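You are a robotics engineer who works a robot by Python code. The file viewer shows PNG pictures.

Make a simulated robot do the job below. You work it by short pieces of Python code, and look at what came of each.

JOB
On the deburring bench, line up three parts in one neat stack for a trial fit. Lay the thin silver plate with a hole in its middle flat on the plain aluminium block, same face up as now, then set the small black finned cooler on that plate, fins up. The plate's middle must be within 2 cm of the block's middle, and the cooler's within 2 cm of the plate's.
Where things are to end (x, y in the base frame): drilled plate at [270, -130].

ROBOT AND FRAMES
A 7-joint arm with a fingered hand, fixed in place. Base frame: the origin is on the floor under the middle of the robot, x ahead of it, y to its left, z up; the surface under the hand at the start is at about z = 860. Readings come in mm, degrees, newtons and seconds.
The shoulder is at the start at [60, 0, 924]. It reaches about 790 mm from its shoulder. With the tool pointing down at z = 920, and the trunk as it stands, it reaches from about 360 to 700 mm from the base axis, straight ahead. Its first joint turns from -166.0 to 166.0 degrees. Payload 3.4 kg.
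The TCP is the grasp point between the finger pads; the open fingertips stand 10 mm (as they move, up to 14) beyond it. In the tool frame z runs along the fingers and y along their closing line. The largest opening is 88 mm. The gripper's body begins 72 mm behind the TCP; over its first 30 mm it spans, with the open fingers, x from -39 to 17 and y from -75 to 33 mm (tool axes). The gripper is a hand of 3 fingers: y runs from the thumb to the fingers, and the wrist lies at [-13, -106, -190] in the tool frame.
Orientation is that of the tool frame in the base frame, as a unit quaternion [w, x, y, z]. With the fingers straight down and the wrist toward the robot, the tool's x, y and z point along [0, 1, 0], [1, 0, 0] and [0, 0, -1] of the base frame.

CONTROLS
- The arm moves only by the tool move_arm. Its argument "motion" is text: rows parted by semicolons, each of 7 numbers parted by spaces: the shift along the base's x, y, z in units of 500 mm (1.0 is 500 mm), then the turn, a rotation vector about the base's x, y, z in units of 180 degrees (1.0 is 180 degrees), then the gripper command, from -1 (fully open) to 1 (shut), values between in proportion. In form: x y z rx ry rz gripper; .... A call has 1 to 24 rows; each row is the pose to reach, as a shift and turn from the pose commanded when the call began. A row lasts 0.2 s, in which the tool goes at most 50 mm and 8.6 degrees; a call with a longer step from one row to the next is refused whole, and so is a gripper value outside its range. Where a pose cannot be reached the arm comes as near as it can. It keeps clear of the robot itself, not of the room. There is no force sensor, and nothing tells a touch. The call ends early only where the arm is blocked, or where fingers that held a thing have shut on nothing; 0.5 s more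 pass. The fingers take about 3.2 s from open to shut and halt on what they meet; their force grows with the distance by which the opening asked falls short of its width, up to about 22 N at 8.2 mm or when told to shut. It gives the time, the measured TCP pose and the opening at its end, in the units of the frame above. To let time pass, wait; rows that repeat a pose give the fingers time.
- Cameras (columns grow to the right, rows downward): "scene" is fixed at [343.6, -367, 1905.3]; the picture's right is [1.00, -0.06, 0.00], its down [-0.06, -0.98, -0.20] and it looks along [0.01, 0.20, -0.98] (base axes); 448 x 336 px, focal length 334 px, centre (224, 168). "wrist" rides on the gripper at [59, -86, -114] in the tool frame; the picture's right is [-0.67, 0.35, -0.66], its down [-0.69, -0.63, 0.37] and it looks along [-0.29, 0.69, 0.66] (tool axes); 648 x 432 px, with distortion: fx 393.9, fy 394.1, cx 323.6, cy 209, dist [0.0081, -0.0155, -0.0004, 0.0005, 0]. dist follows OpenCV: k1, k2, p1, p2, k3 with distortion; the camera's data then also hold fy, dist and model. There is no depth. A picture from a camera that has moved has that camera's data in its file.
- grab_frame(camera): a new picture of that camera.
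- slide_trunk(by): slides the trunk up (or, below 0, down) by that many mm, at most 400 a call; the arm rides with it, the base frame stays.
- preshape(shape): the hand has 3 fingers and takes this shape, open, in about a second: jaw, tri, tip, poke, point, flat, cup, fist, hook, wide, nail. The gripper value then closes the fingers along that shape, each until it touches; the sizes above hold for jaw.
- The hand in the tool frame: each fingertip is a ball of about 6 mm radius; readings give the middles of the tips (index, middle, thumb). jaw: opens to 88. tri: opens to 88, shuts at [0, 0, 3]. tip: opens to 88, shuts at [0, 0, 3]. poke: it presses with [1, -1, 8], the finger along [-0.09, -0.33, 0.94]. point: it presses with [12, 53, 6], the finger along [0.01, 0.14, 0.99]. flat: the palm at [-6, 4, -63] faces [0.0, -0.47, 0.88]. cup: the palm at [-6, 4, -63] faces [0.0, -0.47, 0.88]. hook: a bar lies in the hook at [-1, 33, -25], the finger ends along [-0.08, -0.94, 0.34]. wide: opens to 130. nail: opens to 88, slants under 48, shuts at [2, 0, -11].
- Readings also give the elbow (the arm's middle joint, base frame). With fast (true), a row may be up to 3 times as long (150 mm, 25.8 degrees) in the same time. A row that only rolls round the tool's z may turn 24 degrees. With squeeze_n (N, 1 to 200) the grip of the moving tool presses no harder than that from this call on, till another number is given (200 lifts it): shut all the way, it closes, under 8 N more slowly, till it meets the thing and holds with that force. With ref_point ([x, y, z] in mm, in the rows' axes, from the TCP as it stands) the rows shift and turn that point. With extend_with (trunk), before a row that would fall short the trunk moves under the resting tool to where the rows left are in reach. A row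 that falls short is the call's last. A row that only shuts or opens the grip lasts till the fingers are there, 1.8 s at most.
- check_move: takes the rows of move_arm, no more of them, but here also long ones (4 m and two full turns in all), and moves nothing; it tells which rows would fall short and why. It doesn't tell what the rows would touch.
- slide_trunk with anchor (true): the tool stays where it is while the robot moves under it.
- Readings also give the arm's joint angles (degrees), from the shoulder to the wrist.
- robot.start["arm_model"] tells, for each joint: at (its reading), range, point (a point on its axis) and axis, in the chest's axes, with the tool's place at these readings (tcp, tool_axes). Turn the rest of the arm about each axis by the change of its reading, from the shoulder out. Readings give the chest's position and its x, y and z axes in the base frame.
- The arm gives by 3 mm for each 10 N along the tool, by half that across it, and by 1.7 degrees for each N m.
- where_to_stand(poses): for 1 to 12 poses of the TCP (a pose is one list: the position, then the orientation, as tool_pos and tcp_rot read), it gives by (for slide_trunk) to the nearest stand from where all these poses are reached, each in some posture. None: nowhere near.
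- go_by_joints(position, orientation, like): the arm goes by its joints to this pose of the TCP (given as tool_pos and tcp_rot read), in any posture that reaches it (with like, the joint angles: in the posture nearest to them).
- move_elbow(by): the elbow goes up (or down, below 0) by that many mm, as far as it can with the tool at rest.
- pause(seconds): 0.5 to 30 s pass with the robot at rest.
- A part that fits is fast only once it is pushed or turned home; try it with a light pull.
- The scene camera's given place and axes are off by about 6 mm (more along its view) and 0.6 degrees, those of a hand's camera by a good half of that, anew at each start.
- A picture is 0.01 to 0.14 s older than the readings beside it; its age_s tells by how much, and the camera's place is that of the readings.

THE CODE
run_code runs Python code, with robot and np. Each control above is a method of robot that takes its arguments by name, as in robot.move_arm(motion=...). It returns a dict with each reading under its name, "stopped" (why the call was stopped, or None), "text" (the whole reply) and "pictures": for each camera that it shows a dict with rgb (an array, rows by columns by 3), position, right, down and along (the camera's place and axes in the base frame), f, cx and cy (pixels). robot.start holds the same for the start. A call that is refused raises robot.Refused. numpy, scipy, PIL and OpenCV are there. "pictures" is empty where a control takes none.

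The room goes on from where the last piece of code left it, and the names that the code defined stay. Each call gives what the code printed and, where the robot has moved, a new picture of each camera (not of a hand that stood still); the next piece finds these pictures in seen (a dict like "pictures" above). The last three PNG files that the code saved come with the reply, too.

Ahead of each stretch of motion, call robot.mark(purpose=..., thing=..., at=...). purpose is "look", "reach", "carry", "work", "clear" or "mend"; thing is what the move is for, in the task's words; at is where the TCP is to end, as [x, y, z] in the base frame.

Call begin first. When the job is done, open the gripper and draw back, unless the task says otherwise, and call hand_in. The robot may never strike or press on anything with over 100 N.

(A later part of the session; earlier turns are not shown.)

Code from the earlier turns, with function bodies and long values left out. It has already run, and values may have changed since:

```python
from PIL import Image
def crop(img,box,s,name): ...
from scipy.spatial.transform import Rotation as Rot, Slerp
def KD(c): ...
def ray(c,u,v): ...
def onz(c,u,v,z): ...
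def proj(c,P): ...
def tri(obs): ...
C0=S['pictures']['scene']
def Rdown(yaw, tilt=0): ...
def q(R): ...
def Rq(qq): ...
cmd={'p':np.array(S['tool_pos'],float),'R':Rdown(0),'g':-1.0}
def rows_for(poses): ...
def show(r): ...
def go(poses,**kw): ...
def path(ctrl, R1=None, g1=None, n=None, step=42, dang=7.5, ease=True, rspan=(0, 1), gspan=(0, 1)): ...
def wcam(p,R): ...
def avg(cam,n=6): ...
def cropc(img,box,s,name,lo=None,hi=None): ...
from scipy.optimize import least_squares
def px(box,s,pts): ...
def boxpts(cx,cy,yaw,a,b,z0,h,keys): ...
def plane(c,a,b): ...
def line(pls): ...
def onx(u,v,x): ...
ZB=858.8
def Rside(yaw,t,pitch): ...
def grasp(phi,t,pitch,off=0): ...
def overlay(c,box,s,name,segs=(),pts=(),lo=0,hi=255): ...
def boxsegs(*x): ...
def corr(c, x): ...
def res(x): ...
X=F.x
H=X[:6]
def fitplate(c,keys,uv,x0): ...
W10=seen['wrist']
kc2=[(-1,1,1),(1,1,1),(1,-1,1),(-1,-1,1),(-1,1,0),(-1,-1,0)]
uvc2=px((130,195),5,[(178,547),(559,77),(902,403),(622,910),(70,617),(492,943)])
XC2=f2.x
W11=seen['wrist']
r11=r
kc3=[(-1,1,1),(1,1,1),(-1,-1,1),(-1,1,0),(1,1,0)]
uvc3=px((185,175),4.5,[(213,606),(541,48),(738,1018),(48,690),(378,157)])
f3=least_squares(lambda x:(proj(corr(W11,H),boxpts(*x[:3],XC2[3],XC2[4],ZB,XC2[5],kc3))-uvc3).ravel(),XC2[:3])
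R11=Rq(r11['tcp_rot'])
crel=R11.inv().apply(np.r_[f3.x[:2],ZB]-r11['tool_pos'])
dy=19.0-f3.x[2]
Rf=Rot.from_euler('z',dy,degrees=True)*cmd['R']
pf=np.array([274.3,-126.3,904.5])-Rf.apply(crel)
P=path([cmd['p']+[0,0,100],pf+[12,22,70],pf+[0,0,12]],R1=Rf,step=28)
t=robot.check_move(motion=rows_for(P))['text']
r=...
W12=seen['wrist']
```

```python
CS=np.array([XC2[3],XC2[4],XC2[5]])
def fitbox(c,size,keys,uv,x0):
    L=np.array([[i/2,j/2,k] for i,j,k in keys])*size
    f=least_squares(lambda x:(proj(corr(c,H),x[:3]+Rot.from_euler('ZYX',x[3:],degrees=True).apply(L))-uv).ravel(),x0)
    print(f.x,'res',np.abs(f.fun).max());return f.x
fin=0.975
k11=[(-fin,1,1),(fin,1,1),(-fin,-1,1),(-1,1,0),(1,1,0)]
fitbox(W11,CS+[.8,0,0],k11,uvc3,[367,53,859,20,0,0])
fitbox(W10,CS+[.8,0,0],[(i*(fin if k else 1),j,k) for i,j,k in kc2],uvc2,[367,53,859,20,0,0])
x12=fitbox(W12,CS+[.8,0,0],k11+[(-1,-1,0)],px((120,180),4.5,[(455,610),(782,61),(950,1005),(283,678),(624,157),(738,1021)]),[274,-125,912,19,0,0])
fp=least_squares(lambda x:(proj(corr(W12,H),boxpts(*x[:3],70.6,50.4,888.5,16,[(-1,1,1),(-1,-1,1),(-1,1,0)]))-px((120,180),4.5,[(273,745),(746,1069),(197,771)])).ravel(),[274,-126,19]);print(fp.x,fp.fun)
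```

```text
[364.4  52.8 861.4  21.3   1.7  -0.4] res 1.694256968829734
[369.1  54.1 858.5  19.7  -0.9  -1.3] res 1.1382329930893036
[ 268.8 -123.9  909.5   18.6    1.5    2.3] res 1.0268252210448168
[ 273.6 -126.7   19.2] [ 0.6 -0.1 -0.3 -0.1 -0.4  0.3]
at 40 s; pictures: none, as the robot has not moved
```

```python
p0=cmd['p'].copy();pe=p0+[4.6,-2.4,-6.2]
Re=Rot.from_euler('ZYX',[19.1,0.7,1.1],degrees=True)*Rot.from_euler('ZYX',x12[3:],degrees=True).inv()*cmd['R']
robot.mark(purpose='carry',thing='small black finned cooler',at=[float(v) for v in pe])
r=go([(p0+[3,-1.6,-1],Re,1),(p0+[4.6,-2.4,-3.3],Re,1),(pe,Re,1)])
cropc(r['pictures']['wrist']['rgb'] if r['pictures'] else robot.grab_frame(camera='wrist')['pictures']['wrist']['rgb'],(120,180,380,432),4.5,'a.png',0,220)
```

```text
{'stopped': None, 'time': 40.7, 'tool_pos': [280.1, -126.9, 928.4], 'tcp_rot': [0.014, 0.591, 0.807, 0.0], 'finger_gap': 58.6, 'fingertips': [[5.3, 26.8, 2.6], [-9.2, 27.6, 3.0], [-0.1, -40.1, 2.8]], 'joint angles': [141.0, 81.4, 124.0, 143.1, -51.9, 64.6, -10.3], 'elbow': [-119.7, -180.9, 1032.3], 'chest position': [-1.0, 0.2, 974.0]}
cmd [ 281.9 -126.8  926.6] err [-1.8 -0.1  1.8] rot err [-0.1 -0.2  0.2]
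at 41 s; pictures: scene, wrist, a.png
```

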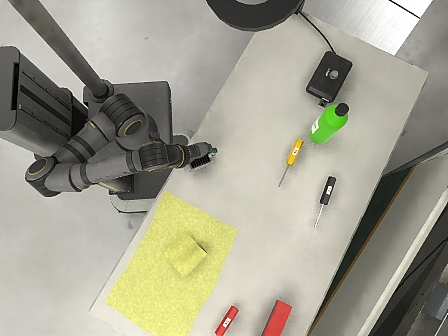

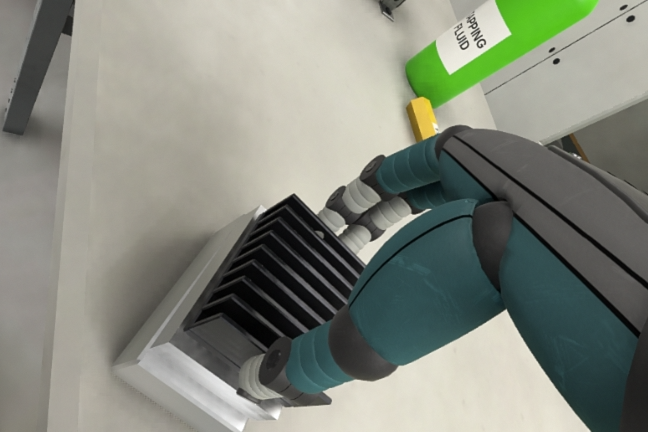

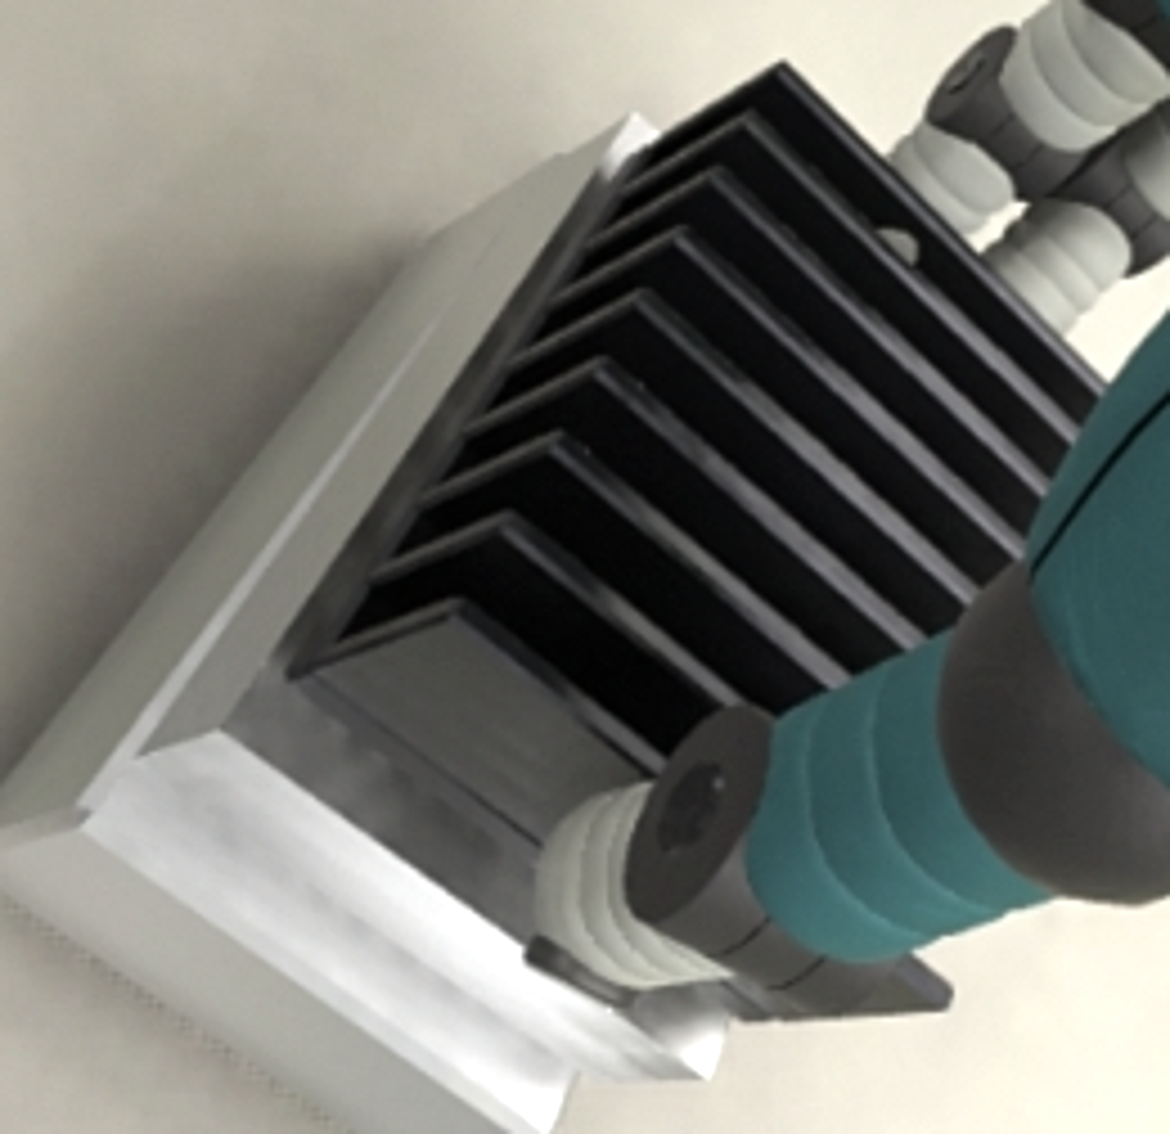

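```python
p1=cmd['p']+[-0.8,0,1.2];pend=np.array([275,-205,1035.])
robot.mark(purpose='clear',thing='small black finned cooler',at=[float(v) for v in pend])
r=go([(p1,cmd['R'],1),(p1,cmd['R'],-1)])
if r['finger_gap']>76 and r['stopped'] is None:
    P=path([p1+[0,0,90],pend],step=28)
    t=robot.check_move(motion=rows_for(P))['text'];print(len(P),t)
    if 'every row' in t: r=go(P)
```

```text
{'stopped': None, 'time': 42.3, 'tool_pos': [279.6, -125.7, 929.0], 'tcp_rot': [0.014, 0.592, 0.806, -0.001], 'finger_gap': 86.9, 'fingertips': [[4.9, 48.0, 2.1], [-8.9, 49.2, 2.4], [-0.4, -50.6, 1.6]], 'joint angles': [141.2, 81.5, 124.1, 143.1, -51.8, 64.9, -10.3], 'elbow': [-122.4, -181.0, 1028.6], 'chest position': [-0.8, 0.1, 973.9]}
cmd [ 281.1 -126.8  927.8] err [-1.5  1.1  1.2] rot err [-0.2 -0.1  0. ]
7 every row is in reach
fingertips at the last pose, as now bent (base frame): [[319.0, -186.0, 1033.0], [325.0, -199.0, 1033.0], [227.0, -220.0, 1033.0]]
{'stopped': None, 'time': 44.2, 'tool_pos': [274.7, -205.3, 1034.8], 'tcp_rot': [0.013, 0.59, 0.807, 0.0], 'finger_gap': 86.9, 'fingertips': [[4.9, 48.0, 2.1], [-8.9, 49.2, 2.4], [-0.4, -50.6, 1.6]], 'joint angles': [132.7, 75.3, 130.5, 114.4, -43.8, 81.9, -19.9], 'elbow': [-88.5, -200.2, 1062.0], 'chest position': [-0.8, -0.0, 973.9]}
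cmd [ 275. -205. 1035.] err [-0.3 -0.3 -0.2] rot err [-0.  -0.1  0.3]
at 44 s; pictures: scene, wrist
```

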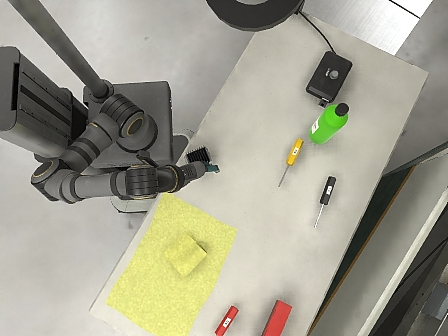

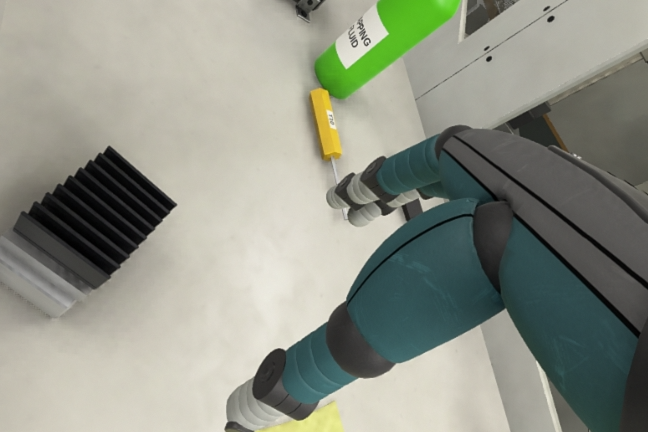

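```python
W13=seen['wrist'];C13=seen['scene']
top=np.array([onz(corr(W13,H),u,v,929.2) for u,v in [(21,211),(109,145),(177,205),(110,277)]]);print(top,top.mean(0))
overlay(corr(W13,H),(0,130,200,330),5,'a.png',boxsegs(273.6,-126.7,19.2,70.6,50.4,888.5,16)+boxsegs(*X[22:27],ZB,29.7),hi=220)
d=np.abs(C13['rgb'].astype(int)-C0['rgb'].astype(int)).max(2)
Image.fromarray(np.clip(d*3,0,255).astype(np.uint8)).resize((896,672)).save('b.png')
```

```text
[[ 238.5 -113.1  929.2]
 [ 294.6  -94.   929.2]
 [ 310.4 -141.7  929.2]
 [ 255.  -160.4  929.2]] [ 274.6 -127.3  929.2]
at 44 s; pictures: a.png, b.png
```

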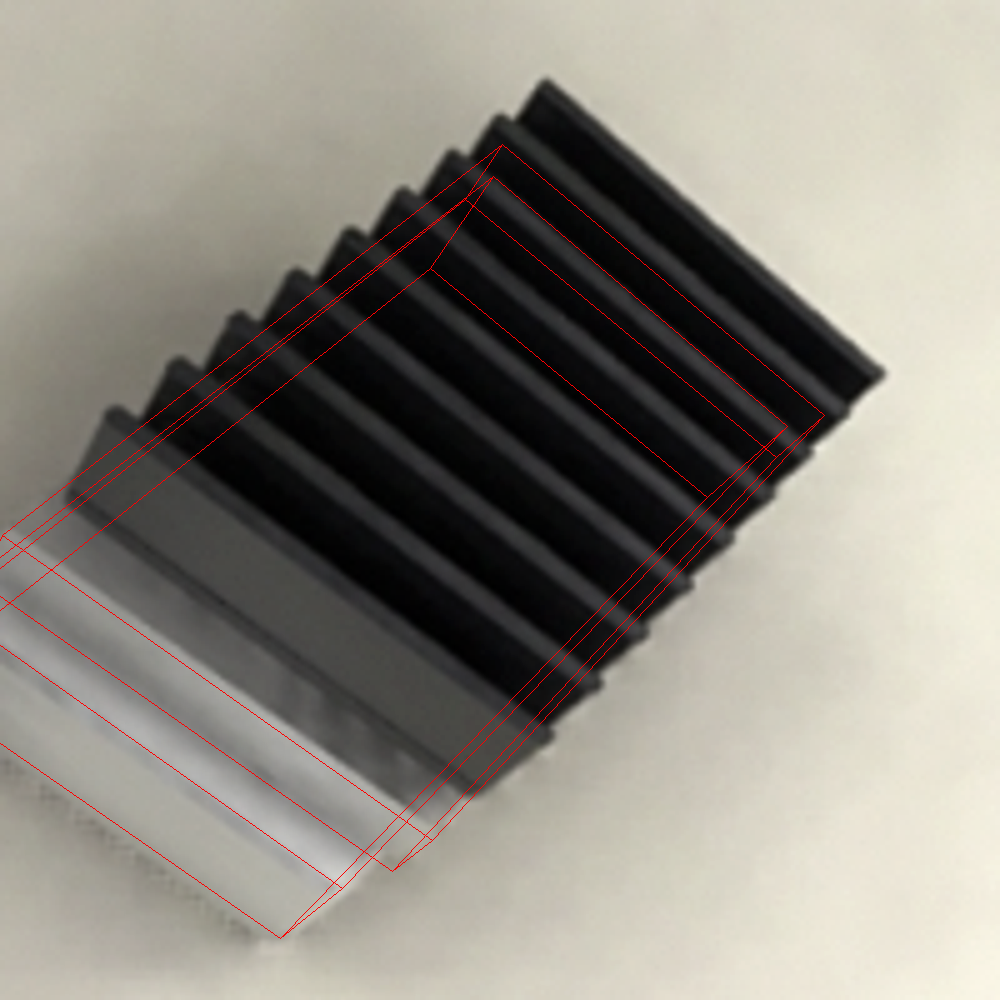

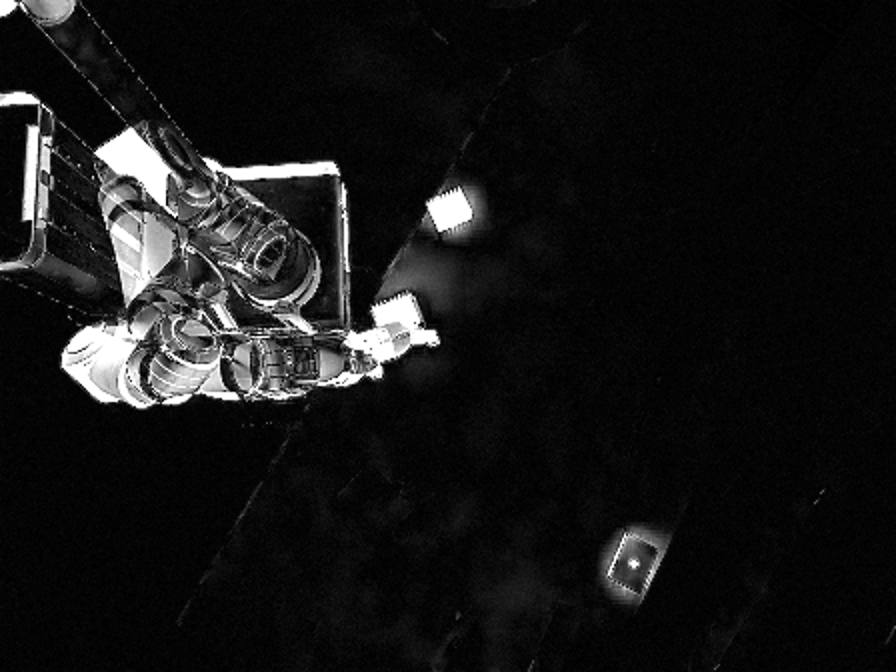

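Request:
hand_in()

```text
Handed in.
```

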